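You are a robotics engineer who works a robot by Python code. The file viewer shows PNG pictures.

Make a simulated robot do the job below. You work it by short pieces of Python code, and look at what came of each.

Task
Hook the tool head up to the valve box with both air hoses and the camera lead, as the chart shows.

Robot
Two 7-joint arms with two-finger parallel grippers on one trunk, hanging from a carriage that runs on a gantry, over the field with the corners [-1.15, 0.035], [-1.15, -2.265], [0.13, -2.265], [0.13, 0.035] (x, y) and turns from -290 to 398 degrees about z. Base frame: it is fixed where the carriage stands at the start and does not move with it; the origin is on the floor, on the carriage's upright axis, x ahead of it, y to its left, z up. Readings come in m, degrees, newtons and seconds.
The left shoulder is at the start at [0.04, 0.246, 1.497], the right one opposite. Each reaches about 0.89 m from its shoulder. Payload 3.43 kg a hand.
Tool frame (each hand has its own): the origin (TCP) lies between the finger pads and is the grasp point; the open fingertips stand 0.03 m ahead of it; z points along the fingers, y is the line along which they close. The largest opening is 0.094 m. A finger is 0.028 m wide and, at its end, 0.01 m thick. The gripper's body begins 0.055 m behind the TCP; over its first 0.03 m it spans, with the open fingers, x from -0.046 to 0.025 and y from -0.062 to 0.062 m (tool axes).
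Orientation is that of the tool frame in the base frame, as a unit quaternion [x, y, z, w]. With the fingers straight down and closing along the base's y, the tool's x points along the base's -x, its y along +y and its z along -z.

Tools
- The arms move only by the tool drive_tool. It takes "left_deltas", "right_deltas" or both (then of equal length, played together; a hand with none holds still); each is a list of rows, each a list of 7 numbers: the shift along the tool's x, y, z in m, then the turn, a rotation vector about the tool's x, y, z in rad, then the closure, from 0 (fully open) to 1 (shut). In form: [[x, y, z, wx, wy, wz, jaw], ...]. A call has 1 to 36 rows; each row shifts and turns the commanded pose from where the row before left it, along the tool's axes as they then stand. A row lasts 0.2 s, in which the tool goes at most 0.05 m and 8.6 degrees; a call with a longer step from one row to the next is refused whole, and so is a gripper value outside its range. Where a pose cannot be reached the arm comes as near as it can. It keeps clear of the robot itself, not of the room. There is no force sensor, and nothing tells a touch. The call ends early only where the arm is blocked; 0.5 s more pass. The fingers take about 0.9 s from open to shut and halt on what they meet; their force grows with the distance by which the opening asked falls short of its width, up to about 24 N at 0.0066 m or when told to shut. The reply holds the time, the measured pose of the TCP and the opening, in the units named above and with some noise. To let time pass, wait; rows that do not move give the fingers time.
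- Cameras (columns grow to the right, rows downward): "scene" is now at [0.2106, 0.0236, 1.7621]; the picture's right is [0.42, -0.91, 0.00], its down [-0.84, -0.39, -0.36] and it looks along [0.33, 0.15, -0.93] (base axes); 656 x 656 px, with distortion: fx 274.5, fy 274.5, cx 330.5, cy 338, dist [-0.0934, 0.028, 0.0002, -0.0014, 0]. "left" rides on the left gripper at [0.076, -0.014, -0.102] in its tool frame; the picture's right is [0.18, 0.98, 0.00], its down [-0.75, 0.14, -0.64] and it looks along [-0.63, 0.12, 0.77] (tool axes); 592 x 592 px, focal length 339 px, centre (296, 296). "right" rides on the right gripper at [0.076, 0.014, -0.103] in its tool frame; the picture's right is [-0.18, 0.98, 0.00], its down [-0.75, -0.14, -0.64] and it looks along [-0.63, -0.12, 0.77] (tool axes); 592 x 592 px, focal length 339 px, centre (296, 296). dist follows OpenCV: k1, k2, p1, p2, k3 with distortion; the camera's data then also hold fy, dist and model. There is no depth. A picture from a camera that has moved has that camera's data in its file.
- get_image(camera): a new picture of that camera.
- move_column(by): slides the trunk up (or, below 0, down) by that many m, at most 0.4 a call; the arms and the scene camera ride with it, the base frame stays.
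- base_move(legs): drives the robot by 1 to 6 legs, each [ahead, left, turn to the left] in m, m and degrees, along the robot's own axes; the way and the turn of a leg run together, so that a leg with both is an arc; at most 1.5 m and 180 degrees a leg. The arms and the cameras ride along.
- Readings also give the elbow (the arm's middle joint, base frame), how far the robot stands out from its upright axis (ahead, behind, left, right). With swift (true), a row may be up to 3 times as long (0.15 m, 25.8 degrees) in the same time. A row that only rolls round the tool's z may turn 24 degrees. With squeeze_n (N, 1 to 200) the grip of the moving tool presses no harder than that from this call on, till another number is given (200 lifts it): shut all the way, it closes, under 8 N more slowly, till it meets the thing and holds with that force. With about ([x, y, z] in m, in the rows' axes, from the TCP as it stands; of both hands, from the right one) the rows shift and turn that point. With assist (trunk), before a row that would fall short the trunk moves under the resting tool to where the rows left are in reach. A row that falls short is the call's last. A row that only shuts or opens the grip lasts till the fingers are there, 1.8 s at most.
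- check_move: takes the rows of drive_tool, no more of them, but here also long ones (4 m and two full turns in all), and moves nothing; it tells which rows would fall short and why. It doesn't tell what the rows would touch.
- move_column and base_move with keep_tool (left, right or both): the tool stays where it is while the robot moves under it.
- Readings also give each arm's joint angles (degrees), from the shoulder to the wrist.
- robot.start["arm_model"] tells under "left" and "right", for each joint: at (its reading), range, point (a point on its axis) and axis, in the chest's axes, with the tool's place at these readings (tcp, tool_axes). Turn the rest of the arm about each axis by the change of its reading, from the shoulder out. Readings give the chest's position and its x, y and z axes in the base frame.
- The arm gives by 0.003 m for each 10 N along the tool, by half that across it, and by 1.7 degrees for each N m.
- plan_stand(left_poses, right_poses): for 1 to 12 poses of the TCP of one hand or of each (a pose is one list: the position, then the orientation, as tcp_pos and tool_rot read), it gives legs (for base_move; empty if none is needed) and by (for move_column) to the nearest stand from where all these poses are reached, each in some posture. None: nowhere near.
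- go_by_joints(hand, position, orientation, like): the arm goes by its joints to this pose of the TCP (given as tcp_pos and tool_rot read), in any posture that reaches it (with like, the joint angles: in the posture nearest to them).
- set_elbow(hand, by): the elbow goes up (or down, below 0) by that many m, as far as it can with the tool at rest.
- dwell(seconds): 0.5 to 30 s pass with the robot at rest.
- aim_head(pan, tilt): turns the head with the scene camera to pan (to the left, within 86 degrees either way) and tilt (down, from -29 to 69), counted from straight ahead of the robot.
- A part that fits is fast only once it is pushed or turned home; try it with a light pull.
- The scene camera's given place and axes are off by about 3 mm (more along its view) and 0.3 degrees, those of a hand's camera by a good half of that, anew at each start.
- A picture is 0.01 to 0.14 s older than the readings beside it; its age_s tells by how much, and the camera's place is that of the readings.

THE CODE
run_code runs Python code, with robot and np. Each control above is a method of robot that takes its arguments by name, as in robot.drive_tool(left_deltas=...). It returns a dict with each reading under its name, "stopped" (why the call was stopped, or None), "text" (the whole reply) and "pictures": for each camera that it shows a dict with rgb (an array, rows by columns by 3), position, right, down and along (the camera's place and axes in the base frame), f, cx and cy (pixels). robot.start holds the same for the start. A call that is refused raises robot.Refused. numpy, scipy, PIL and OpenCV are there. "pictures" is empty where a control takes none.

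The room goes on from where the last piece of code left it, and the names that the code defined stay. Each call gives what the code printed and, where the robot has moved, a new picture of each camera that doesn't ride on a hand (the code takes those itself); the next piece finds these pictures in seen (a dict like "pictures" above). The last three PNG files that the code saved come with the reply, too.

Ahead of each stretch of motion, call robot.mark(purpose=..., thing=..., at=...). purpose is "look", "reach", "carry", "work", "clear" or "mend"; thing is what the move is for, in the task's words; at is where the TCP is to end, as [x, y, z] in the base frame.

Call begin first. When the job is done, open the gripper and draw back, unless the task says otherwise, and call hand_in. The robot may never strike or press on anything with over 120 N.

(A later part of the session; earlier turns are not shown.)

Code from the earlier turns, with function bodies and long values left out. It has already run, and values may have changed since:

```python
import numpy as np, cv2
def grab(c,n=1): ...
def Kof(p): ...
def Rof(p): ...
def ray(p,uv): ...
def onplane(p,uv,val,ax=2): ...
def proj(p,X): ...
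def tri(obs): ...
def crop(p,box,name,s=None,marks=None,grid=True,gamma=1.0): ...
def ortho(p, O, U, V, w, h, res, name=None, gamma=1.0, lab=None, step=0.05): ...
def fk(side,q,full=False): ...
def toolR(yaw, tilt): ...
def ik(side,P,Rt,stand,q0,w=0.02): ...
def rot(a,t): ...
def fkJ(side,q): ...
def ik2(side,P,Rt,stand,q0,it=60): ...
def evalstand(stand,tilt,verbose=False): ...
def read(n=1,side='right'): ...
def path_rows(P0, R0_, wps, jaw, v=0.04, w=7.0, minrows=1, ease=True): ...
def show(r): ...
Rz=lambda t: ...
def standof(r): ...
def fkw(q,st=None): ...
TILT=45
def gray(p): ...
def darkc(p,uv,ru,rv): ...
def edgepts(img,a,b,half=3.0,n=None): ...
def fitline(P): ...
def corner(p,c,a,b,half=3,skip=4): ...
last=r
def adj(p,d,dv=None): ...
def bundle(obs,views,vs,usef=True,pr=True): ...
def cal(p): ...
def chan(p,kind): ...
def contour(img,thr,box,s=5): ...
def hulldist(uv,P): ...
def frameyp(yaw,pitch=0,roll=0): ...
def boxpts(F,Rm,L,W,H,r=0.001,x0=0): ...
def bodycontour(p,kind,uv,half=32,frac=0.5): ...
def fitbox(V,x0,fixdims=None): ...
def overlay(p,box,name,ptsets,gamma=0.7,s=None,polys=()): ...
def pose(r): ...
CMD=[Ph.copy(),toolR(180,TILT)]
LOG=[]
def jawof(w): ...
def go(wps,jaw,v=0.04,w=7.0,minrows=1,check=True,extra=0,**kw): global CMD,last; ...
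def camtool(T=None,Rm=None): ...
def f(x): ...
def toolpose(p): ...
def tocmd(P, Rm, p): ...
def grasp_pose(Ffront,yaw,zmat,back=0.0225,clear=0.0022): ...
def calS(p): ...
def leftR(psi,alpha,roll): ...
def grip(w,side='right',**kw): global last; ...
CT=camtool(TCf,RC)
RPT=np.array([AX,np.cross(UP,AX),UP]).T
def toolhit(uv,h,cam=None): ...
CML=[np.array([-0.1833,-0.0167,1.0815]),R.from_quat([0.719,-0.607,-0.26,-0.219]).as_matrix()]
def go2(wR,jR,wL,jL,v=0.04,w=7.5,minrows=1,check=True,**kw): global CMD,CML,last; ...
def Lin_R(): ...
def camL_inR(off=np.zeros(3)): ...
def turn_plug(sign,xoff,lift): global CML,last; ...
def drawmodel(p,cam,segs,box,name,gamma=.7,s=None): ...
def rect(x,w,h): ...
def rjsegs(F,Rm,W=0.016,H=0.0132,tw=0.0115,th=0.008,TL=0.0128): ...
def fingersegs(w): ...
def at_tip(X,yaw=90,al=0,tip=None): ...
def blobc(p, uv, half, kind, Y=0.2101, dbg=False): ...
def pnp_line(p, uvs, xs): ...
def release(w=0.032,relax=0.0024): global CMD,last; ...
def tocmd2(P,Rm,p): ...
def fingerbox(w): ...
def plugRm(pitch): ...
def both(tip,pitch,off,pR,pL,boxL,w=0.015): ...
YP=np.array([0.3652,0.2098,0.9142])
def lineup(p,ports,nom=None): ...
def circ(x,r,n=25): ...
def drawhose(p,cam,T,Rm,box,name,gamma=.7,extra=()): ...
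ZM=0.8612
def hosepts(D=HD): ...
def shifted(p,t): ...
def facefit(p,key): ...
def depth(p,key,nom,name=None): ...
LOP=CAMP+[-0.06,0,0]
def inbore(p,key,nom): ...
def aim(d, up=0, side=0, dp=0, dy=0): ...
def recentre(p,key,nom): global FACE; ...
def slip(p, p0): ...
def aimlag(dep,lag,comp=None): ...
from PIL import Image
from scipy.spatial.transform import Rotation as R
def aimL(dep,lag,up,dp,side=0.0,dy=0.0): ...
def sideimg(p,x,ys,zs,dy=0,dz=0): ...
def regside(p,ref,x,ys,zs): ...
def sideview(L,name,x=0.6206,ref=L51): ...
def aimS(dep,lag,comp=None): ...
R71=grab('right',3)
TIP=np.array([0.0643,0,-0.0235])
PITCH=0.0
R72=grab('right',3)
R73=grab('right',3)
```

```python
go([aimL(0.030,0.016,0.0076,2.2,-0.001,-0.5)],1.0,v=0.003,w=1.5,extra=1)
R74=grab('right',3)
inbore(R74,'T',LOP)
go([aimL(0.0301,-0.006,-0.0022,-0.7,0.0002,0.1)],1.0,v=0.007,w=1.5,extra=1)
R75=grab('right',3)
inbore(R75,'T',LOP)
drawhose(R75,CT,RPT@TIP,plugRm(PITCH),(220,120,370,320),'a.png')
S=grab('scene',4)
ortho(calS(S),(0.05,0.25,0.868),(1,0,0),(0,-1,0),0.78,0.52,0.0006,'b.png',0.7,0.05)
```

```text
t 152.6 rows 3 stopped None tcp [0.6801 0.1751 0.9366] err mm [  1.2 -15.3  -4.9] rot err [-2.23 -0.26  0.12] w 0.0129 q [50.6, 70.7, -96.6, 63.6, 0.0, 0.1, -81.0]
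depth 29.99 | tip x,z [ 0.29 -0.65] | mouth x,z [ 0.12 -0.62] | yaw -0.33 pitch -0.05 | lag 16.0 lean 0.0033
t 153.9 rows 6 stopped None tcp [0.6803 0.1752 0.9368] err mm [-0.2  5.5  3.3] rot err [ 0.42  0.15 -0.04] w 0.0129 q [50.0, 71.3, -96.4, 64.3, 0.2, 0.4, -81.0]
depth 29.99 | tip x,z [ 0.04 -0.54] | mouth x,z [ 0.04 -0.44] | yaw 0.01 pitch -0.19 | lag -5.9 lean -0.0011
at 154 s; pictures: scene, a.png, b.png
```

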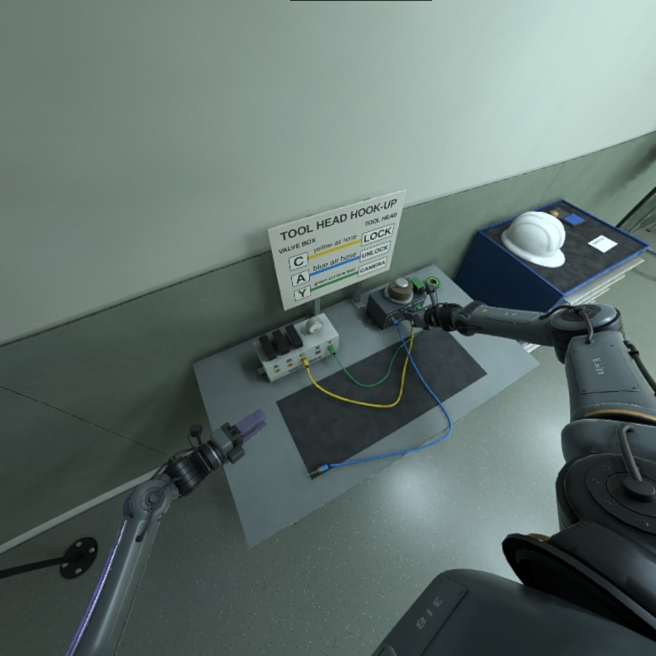

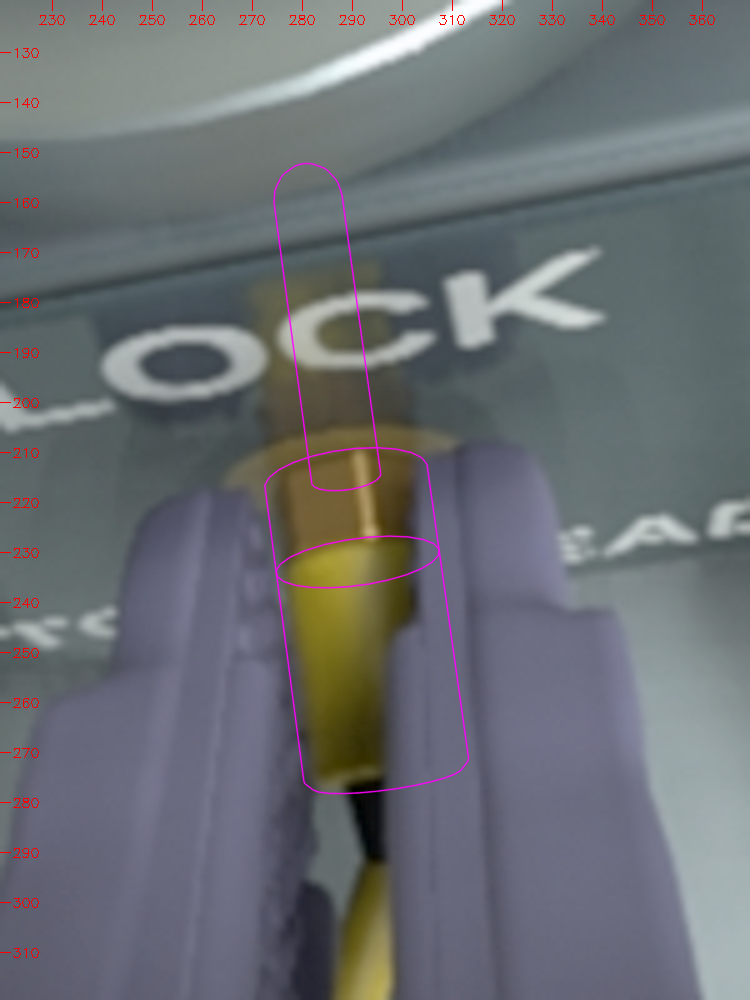

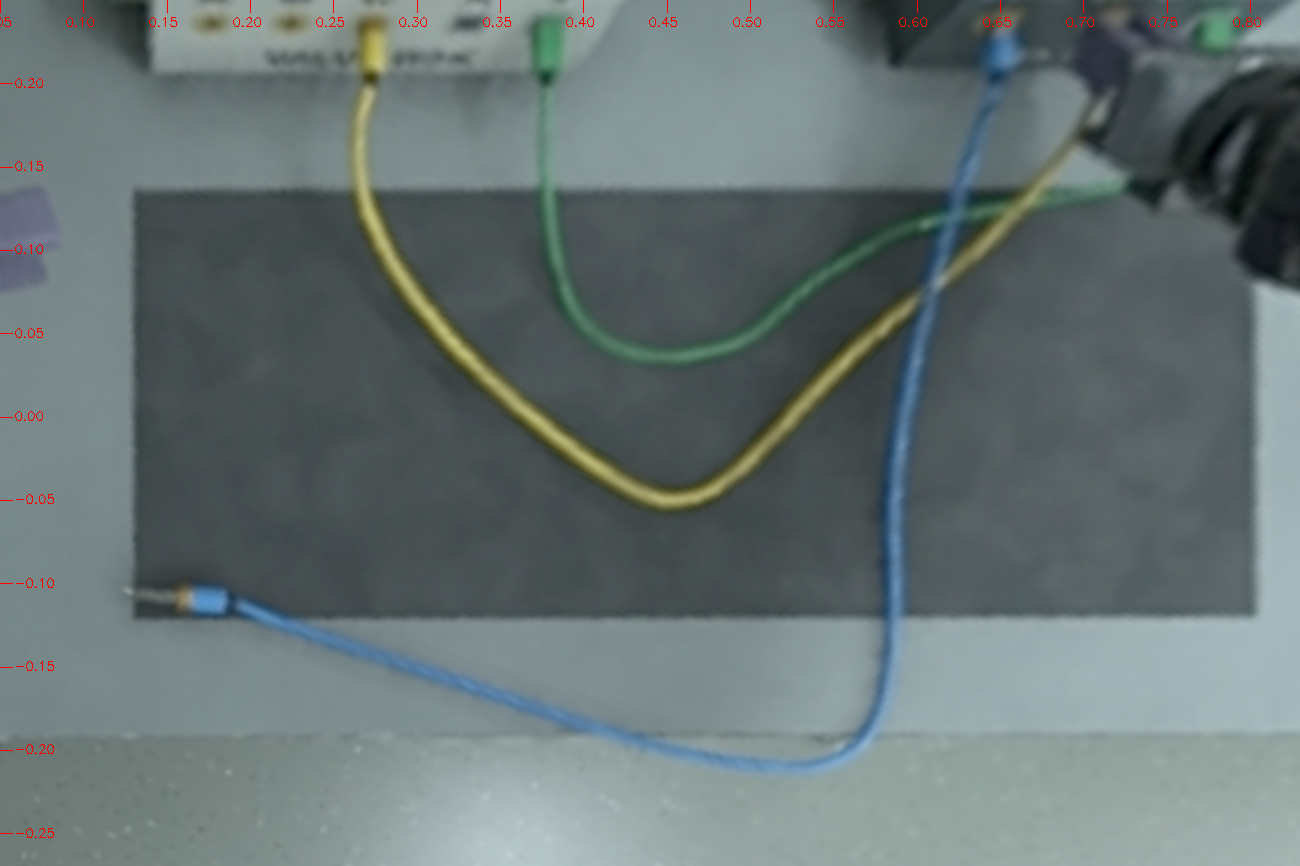

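```python
print(CML)
L=grab('left',1); print(L['position'],L['along'],L['right'],L['down'])
AP=YP+[-0.19,0,0]
for d in ([0,0,0],[-0.06,-0.02,0.0],[-0.1,0,0.0],[-0.12,0.0,0.03]):
    q=dict(L); q['position']=np.array(L['position'])+d; print(d,proj(q,AP))
ortho(calS(S),(0.10,-0.06,0.868),(1,0,0),(0,-1,0),0.14,0.10,0.00013,'b.png',0.7,0.01)
print(last['left_elbow'],last['left_joint angles'])
```

```text
[array([0.0586, 0.046 , 1.0038]), array([[-0.309 ,  0.2462,  0.9187],
       [ 0.9511,  0.08  ,  0.2985],
       [-0.    ,  0.9659, -0.2588]])]
[-0.064   0.0881  1.0177] [ 0.9296 -0.359  -0.0828] [0.182  0.2522 0.9504] [-0.3204 -0.8986  0.2998]
[0, 0, 0] [[252.3016 -96.9138]]
[-0.06, -0.02, 0.0] [[284.2546 -69.4122]]
[-0.1, 0, 0.0] [[288.8208  -5.3147]]
[-0.12, 0.0, 0.03] [[261.3375  -1.5657]]
[-0.2826, -0.2971, 1.1563] [31.0, 26.1, -51.3, 77.4, -41.2, 18.7, -66.4]
at 154 s; pictures: b.png
```

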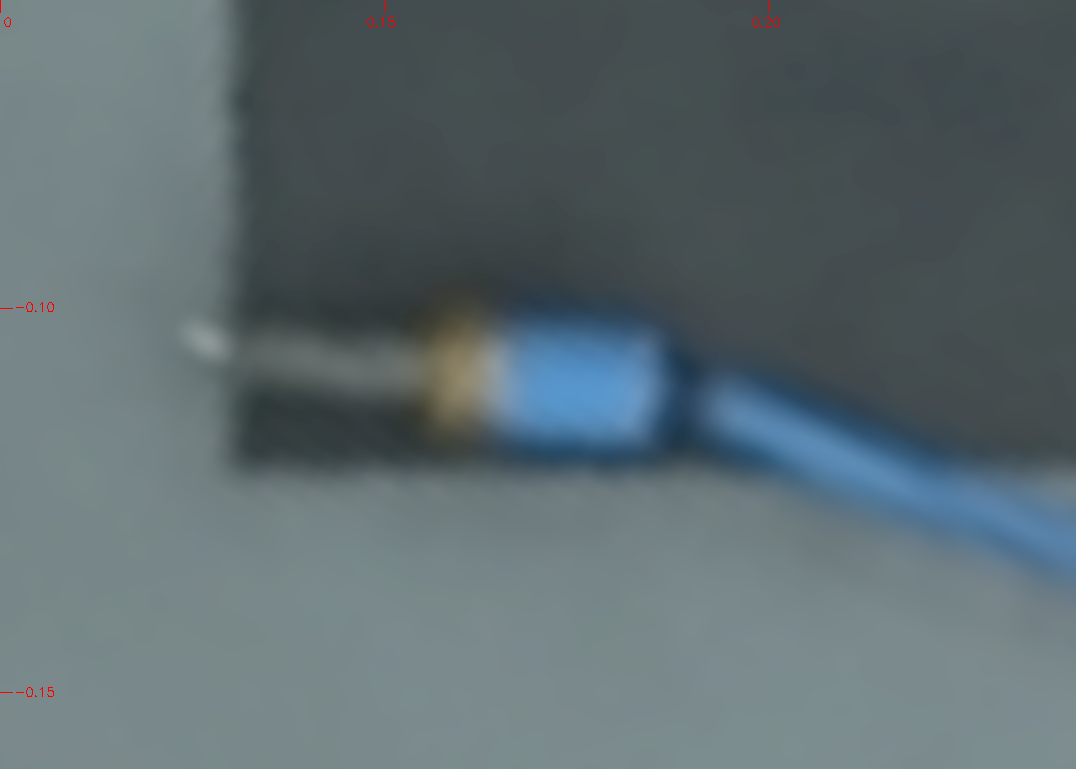

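```python
RL_home=R75
robot.mark(purpose='clear',thing='yellow air hose at LOCK',at=[float(v) for v in CMD[0]+[0,-0.03,0.04]])
release(0.028,0.0045)
Pg,Rg=grasp_pose((0.1555,-0.1085),173,ZM,back=0.0232,clear=0.001)
Ph=Pg+[0.006,0,0.032]
robot.mark(purpose='reach',thing='blue air hose, free end',at=[float(v) for v in Pg])
P0=CMD[0].copy()
wR=[(P0+[0,-0.03,0.04],toolR(90,TILT)),(np.array([0.58,0.06,1.0]),toolR(108,TILT)),(np.array([0.36,-0.05,0.99]),toolR(148,TILT)),(Ph+[0.025,0.003,0.022],toolR(171,TILT)),(Ph,Rg)]
wL=[(CML[0]+[-0.09,-0.02,0.0],R.from_euler('z',14,degrees=True).as_matrix()@CML[1])]
j0=jawof(0.03)
r=go2(wR,jawof(0.028),wL,lambda s:j0*max(0,1-2*s),v=0.042)
if r:
    R76=grab('right',3)
    ortho(cal(R76),(0.11,-0.07,0.8692),(1,0,0),(0,-1,0),0.1,0.08,0.0001,'a.png',0.7,0.005)
```

```text
released 0.0277 None
t 158.7 rows 17 stopped None
   right [ 0.1956 -0.1128  0.9246] err mm [-0.2 -0.1 -0.7] rot [ 0.31  0.25 -0.08] w 0.0277 [47.1, 60.6, -103.0, 114.7, -9.8, -8.0, -137.6]
   left [-0.0319  0.0258  1.0045] err mm [-0.5 -0.2  0.7] rot [-0.02  0.11 -0.33] w 0.0939 [18.1, 37.5, -42.0, 90.8, -32.0, 14.3, -61.3]
at 159 s; pictures: scene, a.png
```

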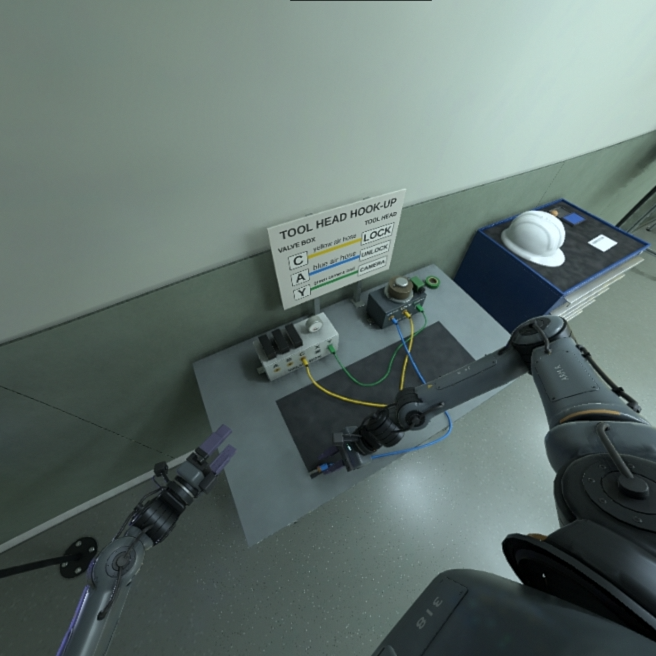

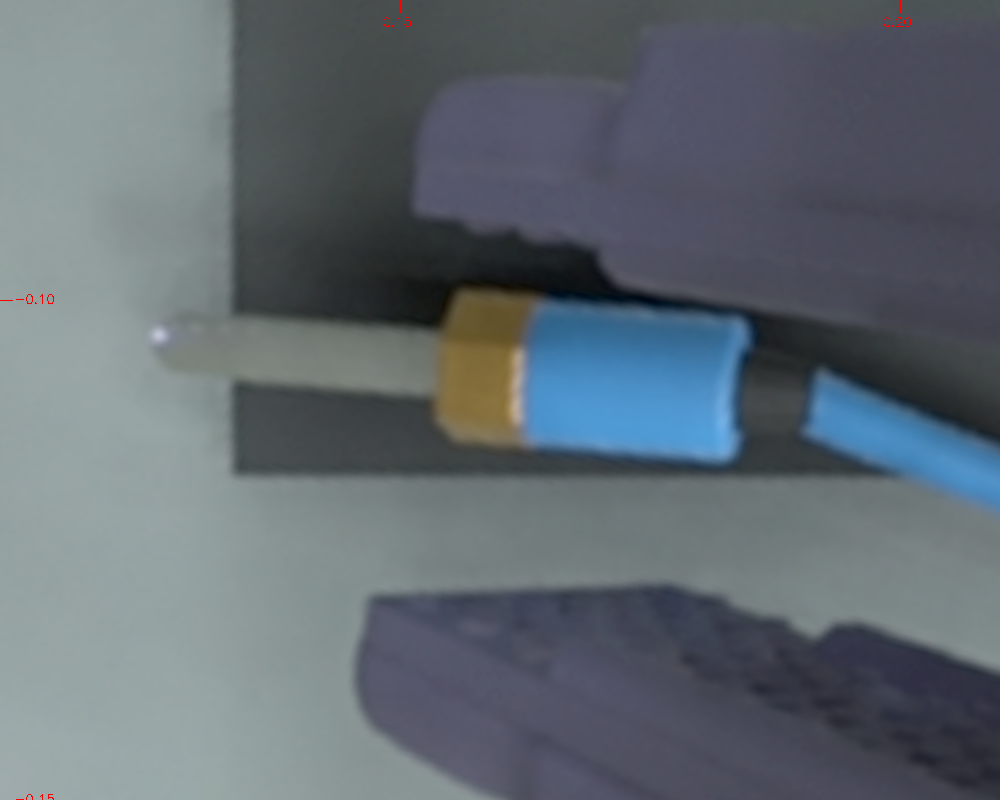

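```python
Pg,Rg=grasp_pose((0.1546,-0.1066),175,ZM,back=0.0236,clear=0.001)
go([tocmd2(Pg,Rg,R76)],jawof(0.028),v=0.016,minrows=3)
grip(None)
R77=grab('right',3)
TIP=np.array([0.0643,0,-0.0235]); PITCH=0.2
drawhose(R77,CT,RPT@TIP,plugRm(PITCH),(220,120,370,320),'a.png')
Pn,Rn=toolpose(R77); print(Pn,Pn+Rn@RPT@TIP)
```

```text
t 159.9 rows 4 stopped None tcp [ 0.1896 -0.1115  0.895 ] err mm [ 0.6 -0.6  2. ] rot err [ 0.02 -0.03  0.07] w 0.0277 q [45.8, 56.3, -103.4, 108.2, -9.8, -4.8, -139.3]
t 160.6 stopped None wR 0.0129 wL 0.0939 R [0.1895, -0.1114, 0.8949] L [-0.0317, 0.0258, 1.0045]
[ 0.1898 -0.1106  0.8955] [ 0.1258 -0.1052  0.8719]
at 161 s; pictures: scene, a.png
```

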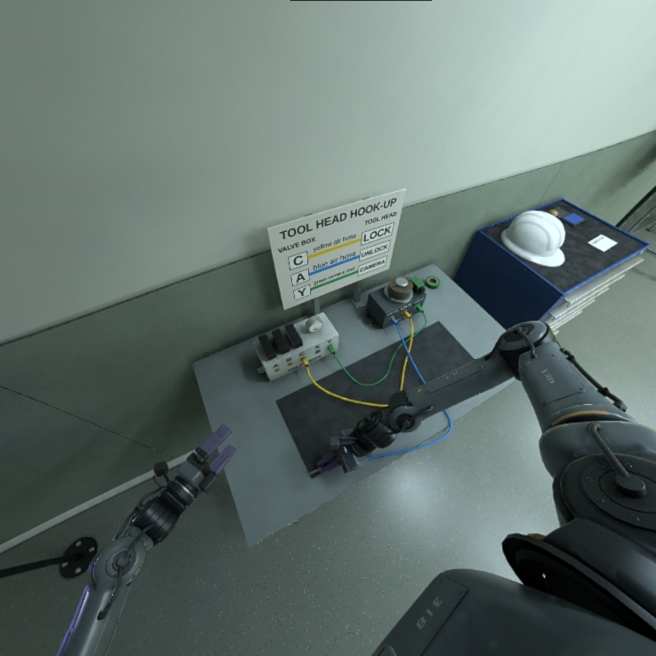

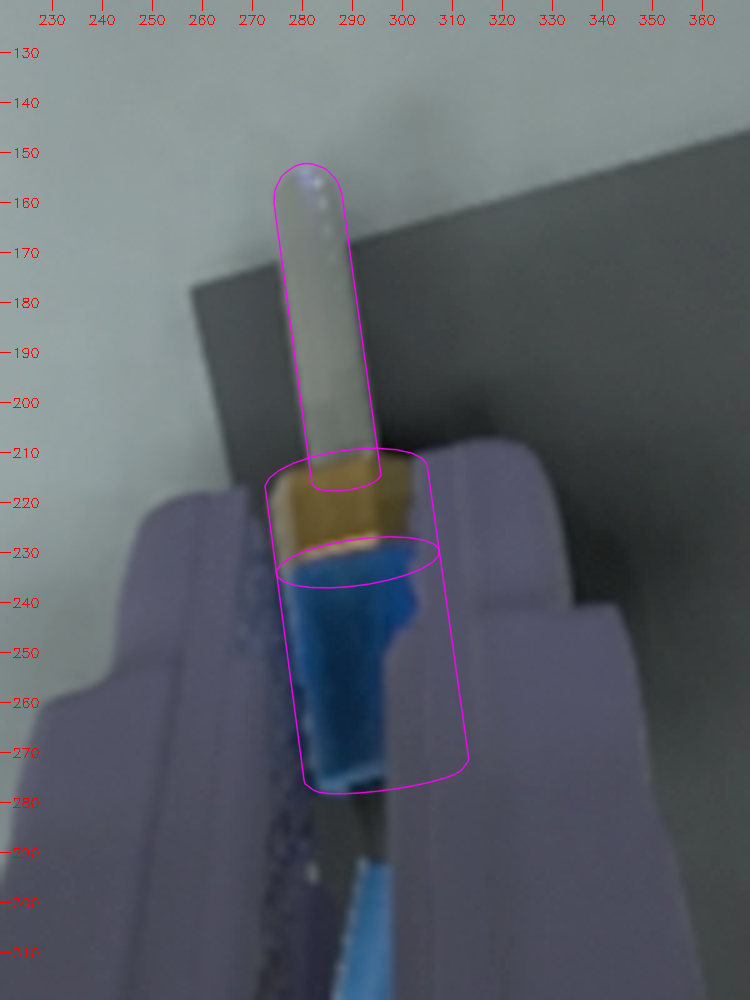

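```python
print([ (i,LOG[i][1]['right_tcp_pos'][2]) for i in (18,25,45)])
TIP=np.array([0.0645,0,-0.0252]); PITCH=0.2
FACE=AP+[0,0,-0.0005]
Pe,Re=aimL(-0.008,0,0,0)
robot.mark(purpose='carry',thing='blue air hose to port A',at=[float(v) for v in Pe])
P0=CMD[0].copy()
wps=[(P0+[0,0.003,0.04],toolR(172,TILT)),(np.array([0.185,-0.04,0.985]),toolR(140,TILT)),(np.array([0.177,0.06,0.975]),toolR(103,TILT)),(Pe+[0,-0.022,0.006],Re),(Pe,Re)]
r=go(wps,1.0,v=0.03,w=7,extra=3)
if r:
    R78=grab('right',3)
    Image.fromarray(R78['rgb']).resize((888,888),Image.BICUBIC).save('b.png')
    drawhose(R78,CT,RPT@TIP,plugRm(PITCH),(220,90,370,290),'a.png')
    print(facefit(R78,'V')); inbore(R78,'V',AP)
    try: lineup(R78,[(0,'hole'),(0.045,'hole')],nom=AP)
    except Exception as e: print(e)
    L78=grab('left',5)
    ys=np.arange(0.125,0.225,0.0001); zs=np.arange(0.935,0.895,-0.0001)
    im=((np.clip(sideimg(L78,AP[0],ys,zs),0,255)/255)**0.7*255).astype(np.uint8).copy(); im[208,::6]=(255,0,0); Image.fromarray(im).save('c.png')
```

```text
[(18, 0.894), (25, 0.8942), (45, 0.8935)]
t 164.5 rows 19 stopped None tcp [0.1754 0.1366 0.9405] err mm [ 0.2 -0.8  1.4] rot err [ 0.1  -0.12 -0.14] w 0.0129 q [41.8, 33.5, -78.5, 90.2, -5.7, -63.5, -88.0]
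(array([-0.0011, -0.0015, -0.0005]), np.float64(0.25504286412016175))
depth -8.43 | tip x,z [0.85 1.34] | mouth x,z [0.86 1.36] | yaw -0.11 pitch 0.09 | lag 0.4 lean 0.0000
pnp [0.1762 0.2108 0.9148] face yaw 0.06 res [ 0. -0.  0.  0.]
tip [0.1771 0.2029 0.9161] target-tip mm [-0.92  7.97 -1.28] plug yaw 89.83 pitch 0.09 roll 0.21
at 165 s; pictures: scene, b.png, a.png, c.png
```

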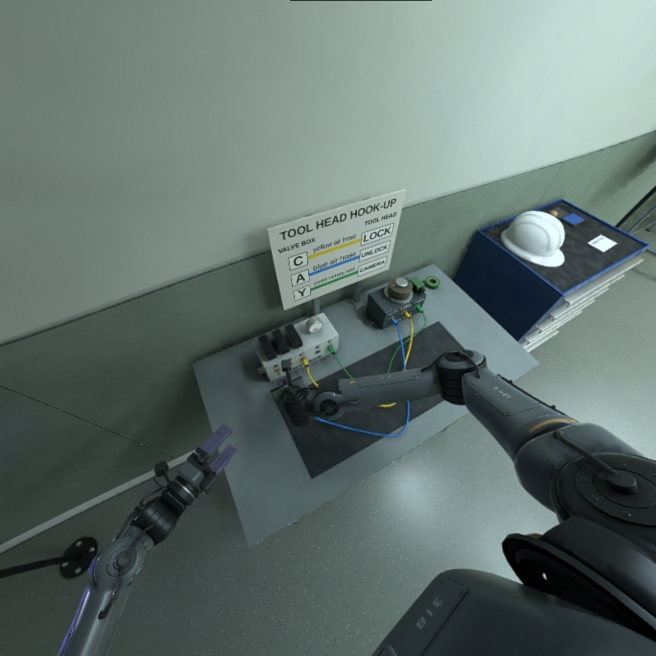

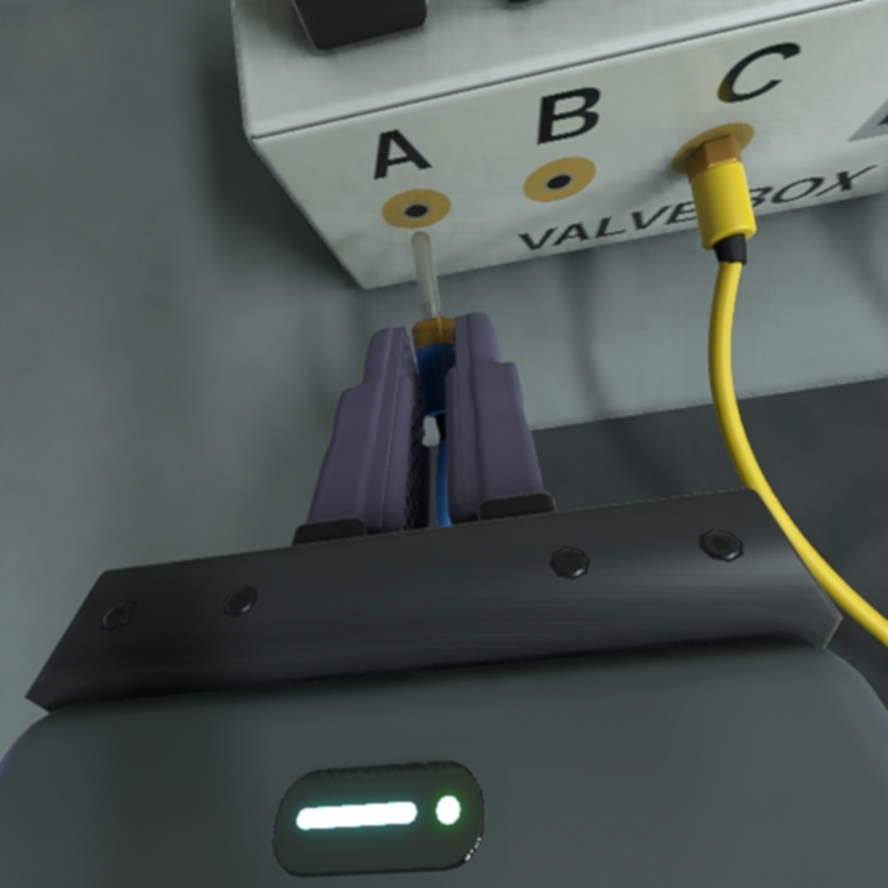

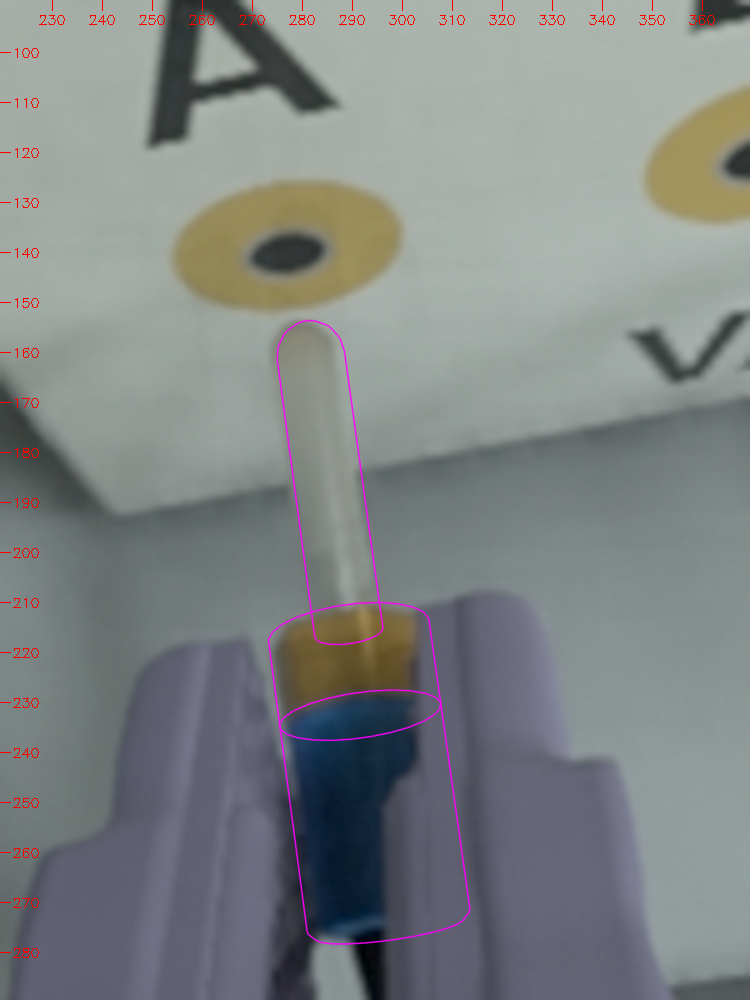

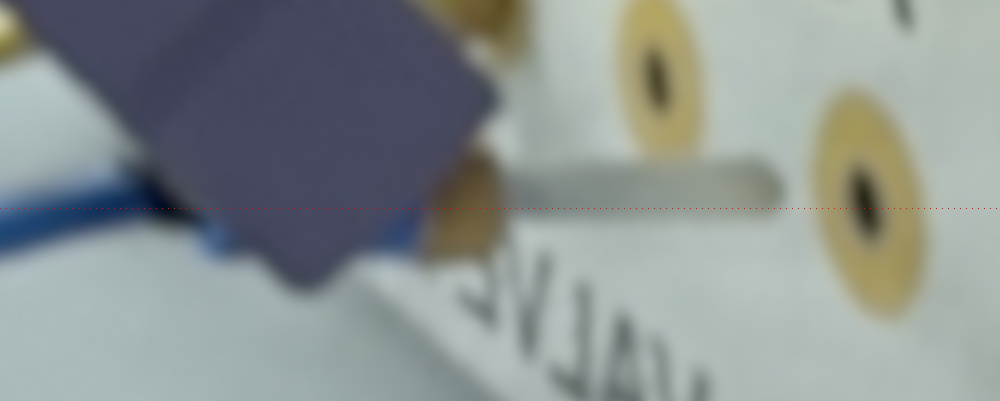

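```python
R78b=grab('right',3); inbore(R78b,'V',AP)
PITCH=0.5
recentre(R78b,'V',AP); FACE=FACE+[0.00025,0,0]
robot.mark(purpose='work',thing='blue air hose into port A',at=[float(v) for v in aimL(0.030,0,0,0)[0]])
go([aimL(-0.0015,0,0,0)],1.0,v=0.003,extra=3)
R79=grab('right',3); inbore(R79,'V',AP)
def sideA(name,n=5):
    L=grab('left',n)
    ys=np.arange(0.150,0.225,0.00007); zs=np.arange(0.930,0.898,-0.00007)
    im=((np.clip(sideimg(L,AP[0],ys,zs),0,255)/255)**0.7*255).astype(np.uint8).copy(); im[int(0.0158/0.00007),::6]=(255,0,0); Image.fromarray(im).save(name); return L
L79=sideA('c.png')
drawhose(R79,CT,RPT@TIP,plugRm(PITCH),(220,90,370,290),'a.png')
```

```text
depth -8.43 | tip x,z [0.85 1.34] | mouth x,z [0.86 1.35] | yaw -0.11 pitch 0.09 | lag 0.4 lean 0.0000
depth -8.43 | tip x,z [0.85 1.34] | mouth x,z [0.86 1.4 ] | yaw -0.11 pitch 0.39 | lag 0.4 lean 0.0000
t 166.0 rows 7 stopped None tcp [0.1744 0.1455 0.9401] err mm [-0.2  1.   2. ] rot err [-0.11  0.03 -0.08] w 0.0129 q [41.6, 32.8, -77.0, 88.6, -7.3, -62.4, -87.9]
depth -1.03 | tip x,z [-0.42 -0.37] | mouth x,z [-0.42 -0.37] | yaw -0.09 pitch -0.18 | lag -0.5 lean 0.0000
at 166 s; pictures: scene, c.png, a.png
```

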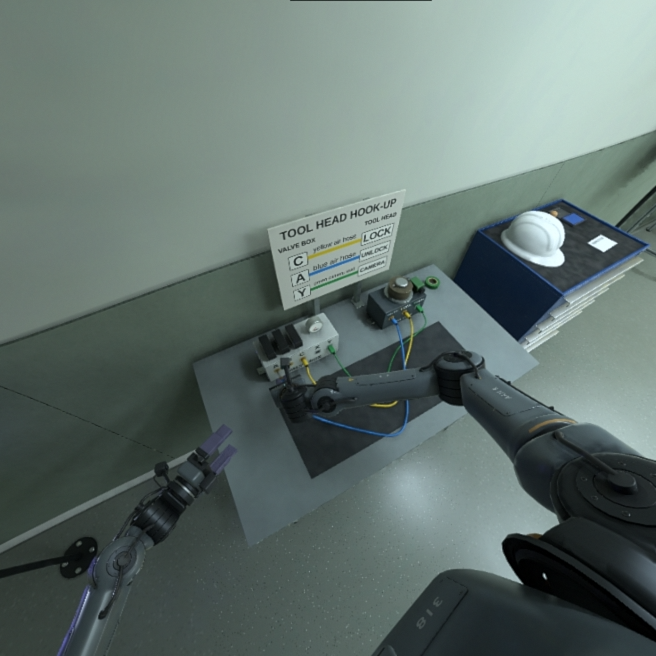

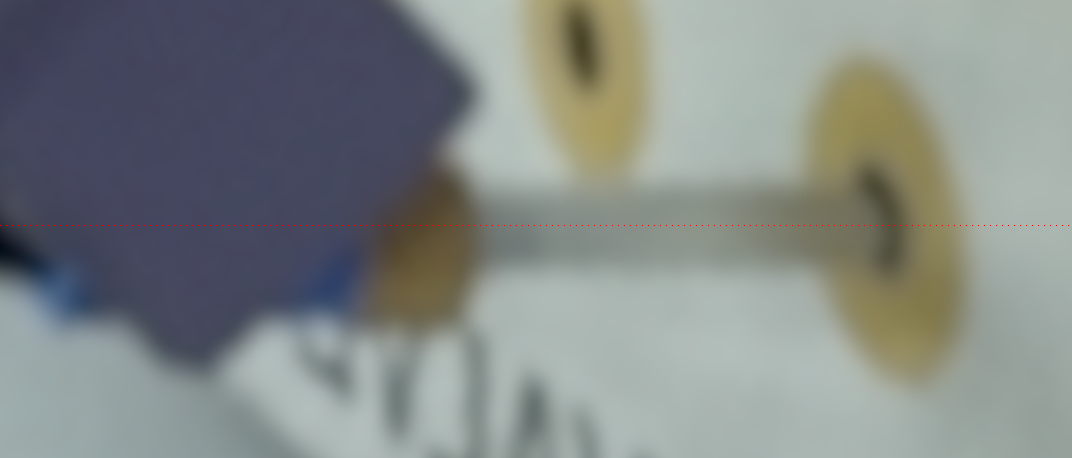

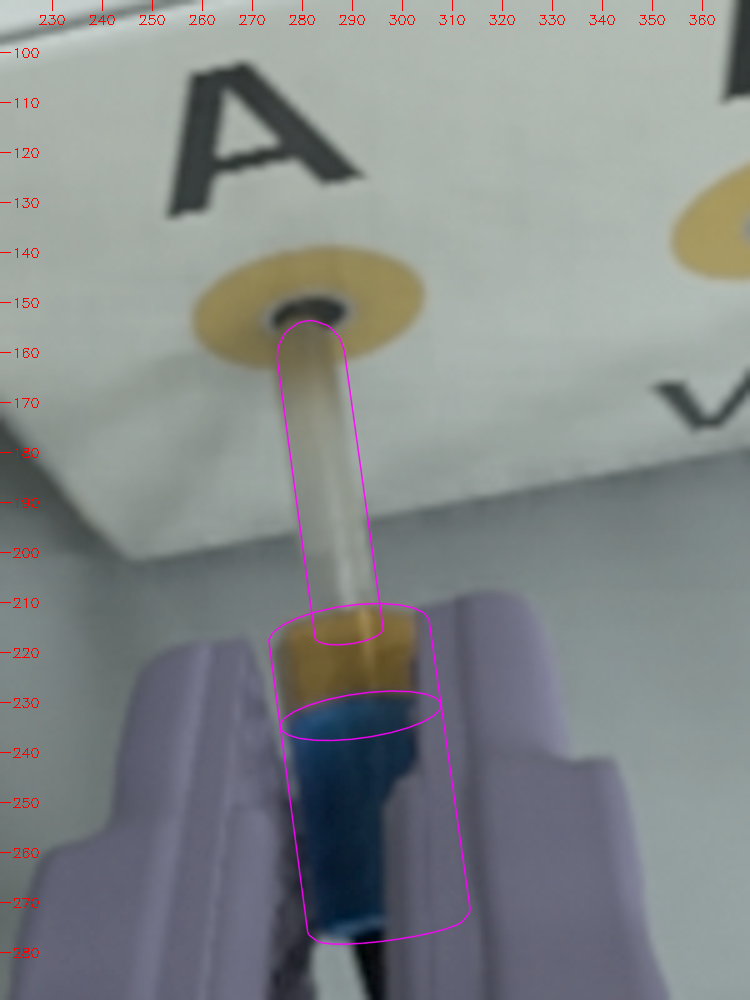

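```python
recentre(R79,'V',AP); FACE=FACE+[0.0002,0,0.0001]
go([aimL(0.001,0,0,0.1),aimL(0.010,0.0015,0.0005,0.25,0.0,-0.03),aimL(0.019,0.0045,0.0016,0.6,0.0002,-0.1),aimL(0.021,0.011,0.0038,1.35,0.0004,-0.3)],1.0,v=0.0045,w=1.5,extra=1)
R80=grab('right',3); inbore(R80,'V',AP)
L80=sideA('c.png')
drawhose(R80,CT,RPT@TIP,plugRm(PITCH),(220,120,370,320),'a.png')
```

```text
depth -1.03 | tip x,z [-0.42 -0.37] | mouth x,z [-0.42 -0.37] | yaw -0.09 pitch -0.18 | lag -0.5 lean 0.0000
t 168.3 rows 10 stopped None tcp [0.175  0.1704 0.9404] err mm [-0.4 -6.5 -0.9] rot err [-1.03 -0.17  0.49] w 0.0127 q [43.3, 31.0, -76.1, 83.6, -8.6, -59.4, -88.6]
depth 23.99 | tip x,z [0.12 0.12] | mouth x,z [ 0.23 -0.04] | yaw 0.25 pitch 0.38 | lag 8.0 lean 0.0018
at 168 s; pictures: scene, c.png, a.png
```

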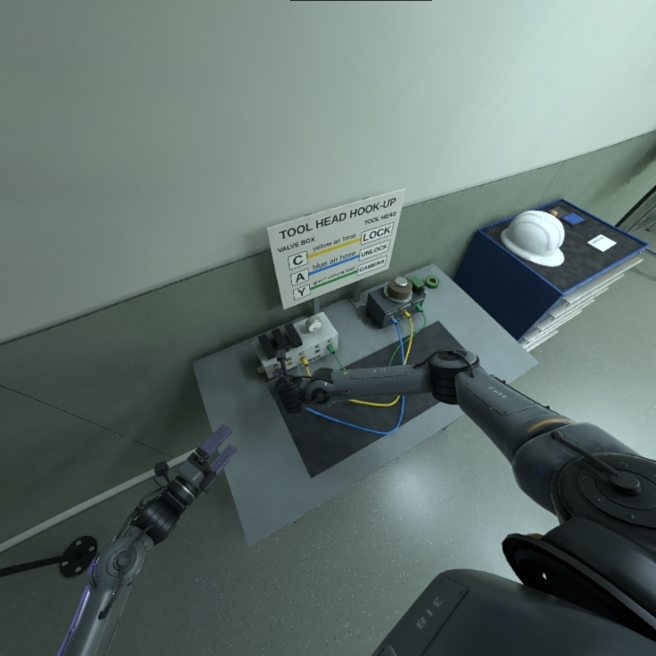

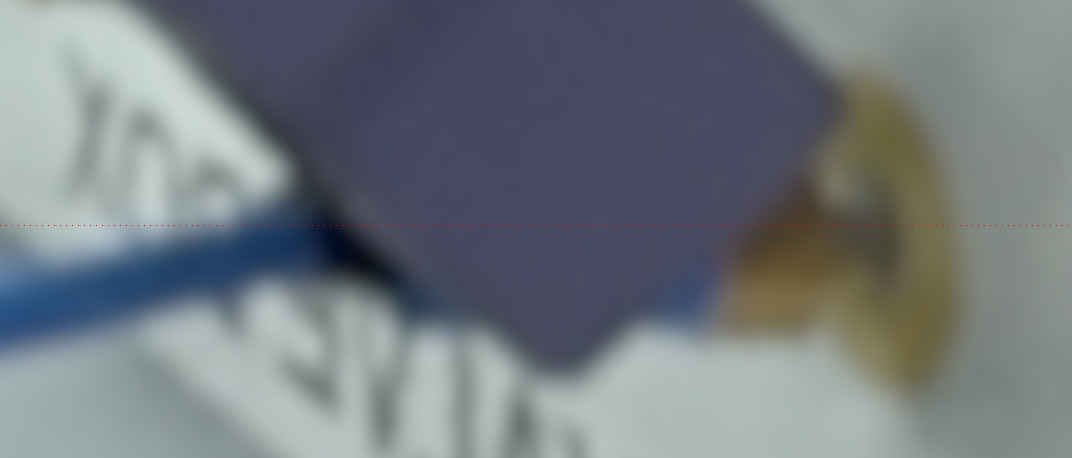

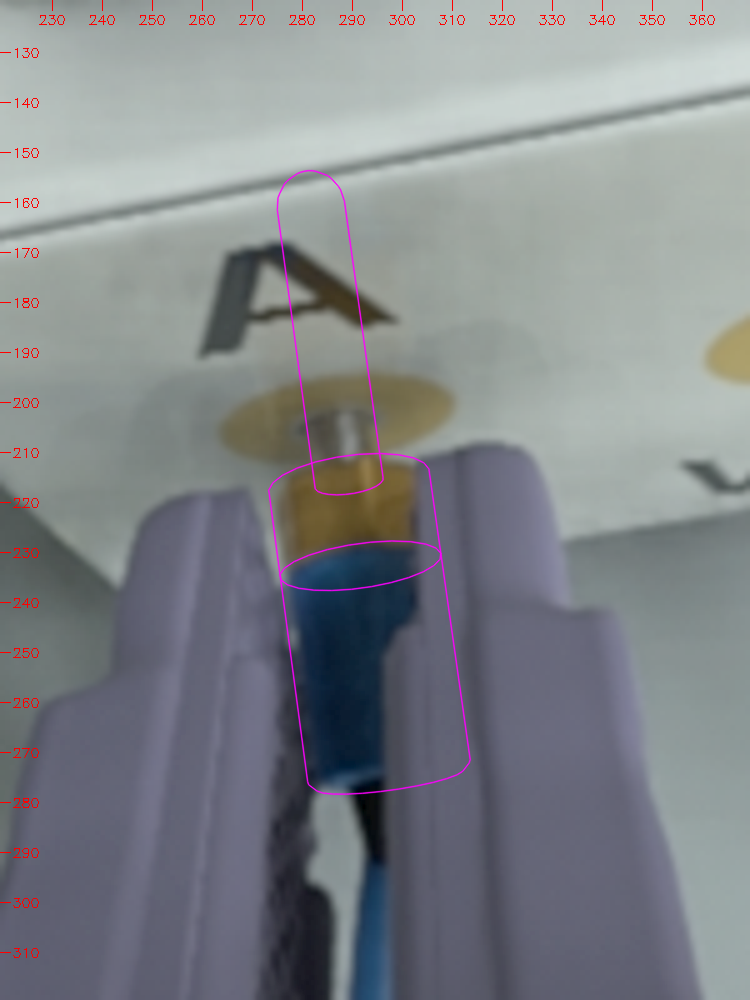

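```python
go([aimL(0.029,0.0085,0.0036,1.05,0.0004,-0.35),aimL(0.030,0.0125,0.0048,1.4,0.0005,-0.45)],1.0,v=0.003,w=1.5,extra=1)
R81=grab('right',3); d,_,_=inbore(R81,'V',AP)
if d>0.0295:
    go([aimL(d,-0.006,-0.002,-0.5,-0.0002,0.1)],1.0,v=0.007,w=1.5,extra=1)
    R82=grab('right',3); inbore(R82,'V',AP)
    drawhose(R82,CT,RPT@TIP,plugRm(PITCH),(220,120,370,320),'a.png')
L82=sideA('c.png')
```

```text
t 169.7 rows 7 stopped None tcp [0.1731 0.176  0.9396] err mm [ -2.3 -11.4  -2.9] rot err [-1.36  0.04  0.38] w 0.0127 q [43.4, 30.2, -74.9, 82.1, -10.1, -58.8, -88.3]
depth 30.06 | tip x,z [ 0.16 -0.05] | mouth x,z [ 0.06 -0.02] | yaw -0.19 pitch -0.07 | lag 12.4 lean 0.0029
t 171.3 rows 6 stopped None tcp [0.1732 0.1759 0.9397] err mm [-1.9  6.1  2.9] rot err [ 0.54  0.18 -0.11] w 0.0127 q [43.0, 30.7, -75.1, 83.0, -9.8, -59.0, -88.1]
depth 29.92 | tip x,z [-0.01  0.31] | mouth x,z [-0.03  0.29] | yaw -0.04 pitch 0.04 | lag -5.9 lean -0.0012
at 171 s; pictures: scene, a.png, c.png
```

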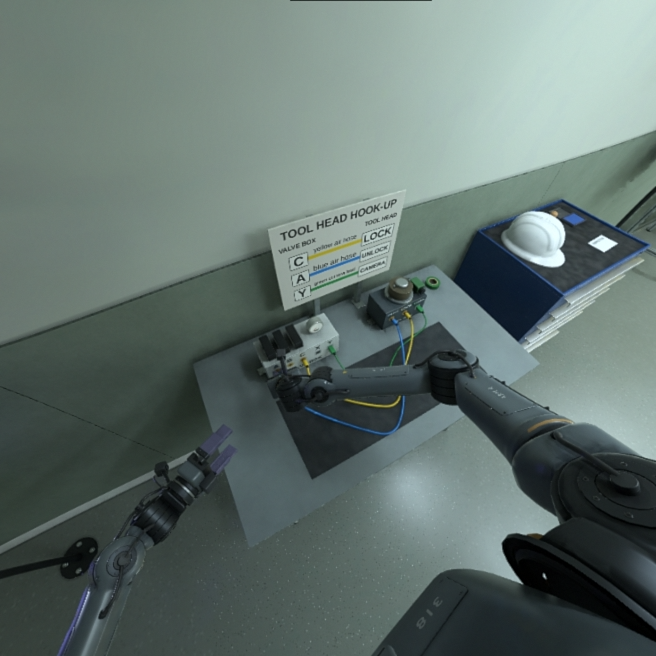

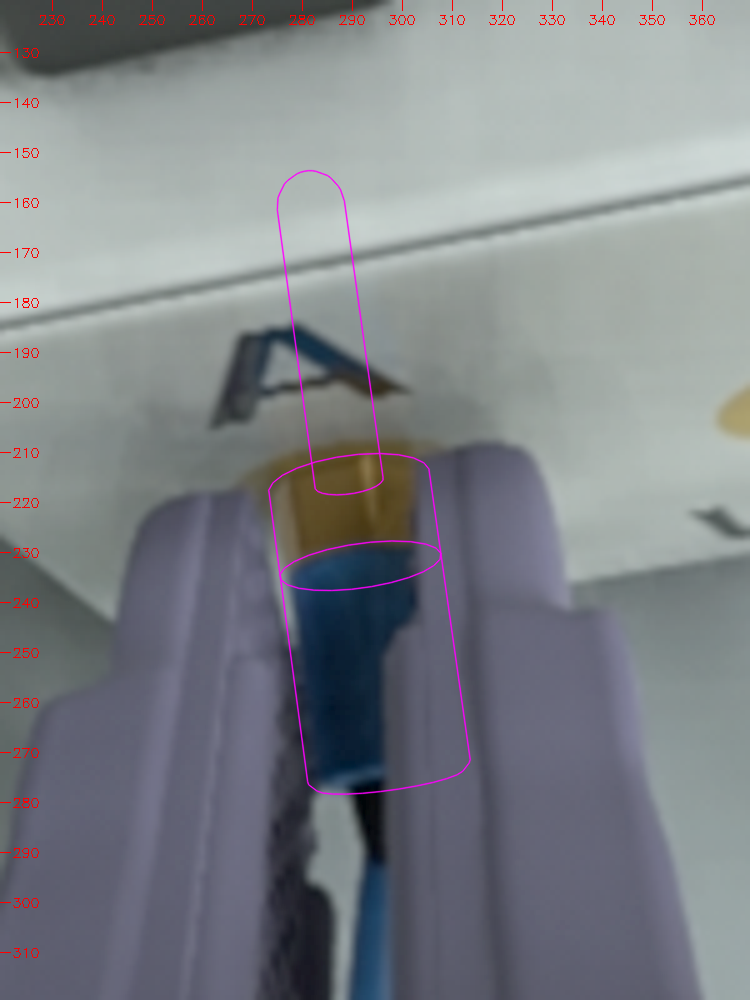

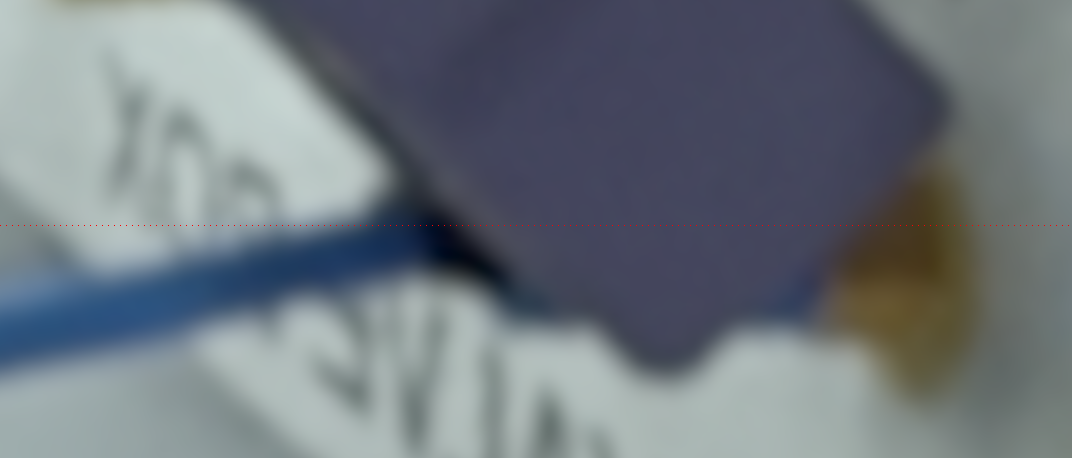

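```python
Pend=np.array([0.36,-0.02,1.09])
robot.mark(purpose='clear',thing='blue air hose at port A',at=[float(v) for v in Pend])
release(0.028,0.0045)
P0=CMD[0].copy(); j0=jawof(0.028)
r=go([(P0+[0,-0.03,0.04],toolR(90,TILT)),(P0+[0.05,-0.10,0.11],toolR(90,TILT+3)),(Pend,toolR(88,TILT+8))],lambda s:j0*float(np.clip(1-(s-0.2)*2,0,1)),v=0.035)
R83=grab('right',4); Image.fromarray(R83['rgb']).resize((1184,1184),Image.BICUBIC).save('a.png')
S=grab('scene',4); crop(S,(235,260,495,490),'b.png',gamma=0.7)
t,res=facefit(R75,'T'); q=dict(cal(R75)); q['position']=q['position']+t
ortho(q,(0.595,0.225,0.9144),(1,0,0),(0,-1,0),0.17,0.075,0.00013,'c.png',0.7,0.01)
```

```text
released 0.0277 None
t 175.3 rows 11 stopped None tcp [ 0.3603 -0.0207  1.0905] err mm [ 0.3 -0.7  0.5] rot err [ 0.06  0.29 -0.03] w 0.0938 q [77.2, 65.3, -145.6, 140.0, 76.2, -66.8, -131.4]
at 175 s; pictures: scene, a.png, b.png, c.png
```

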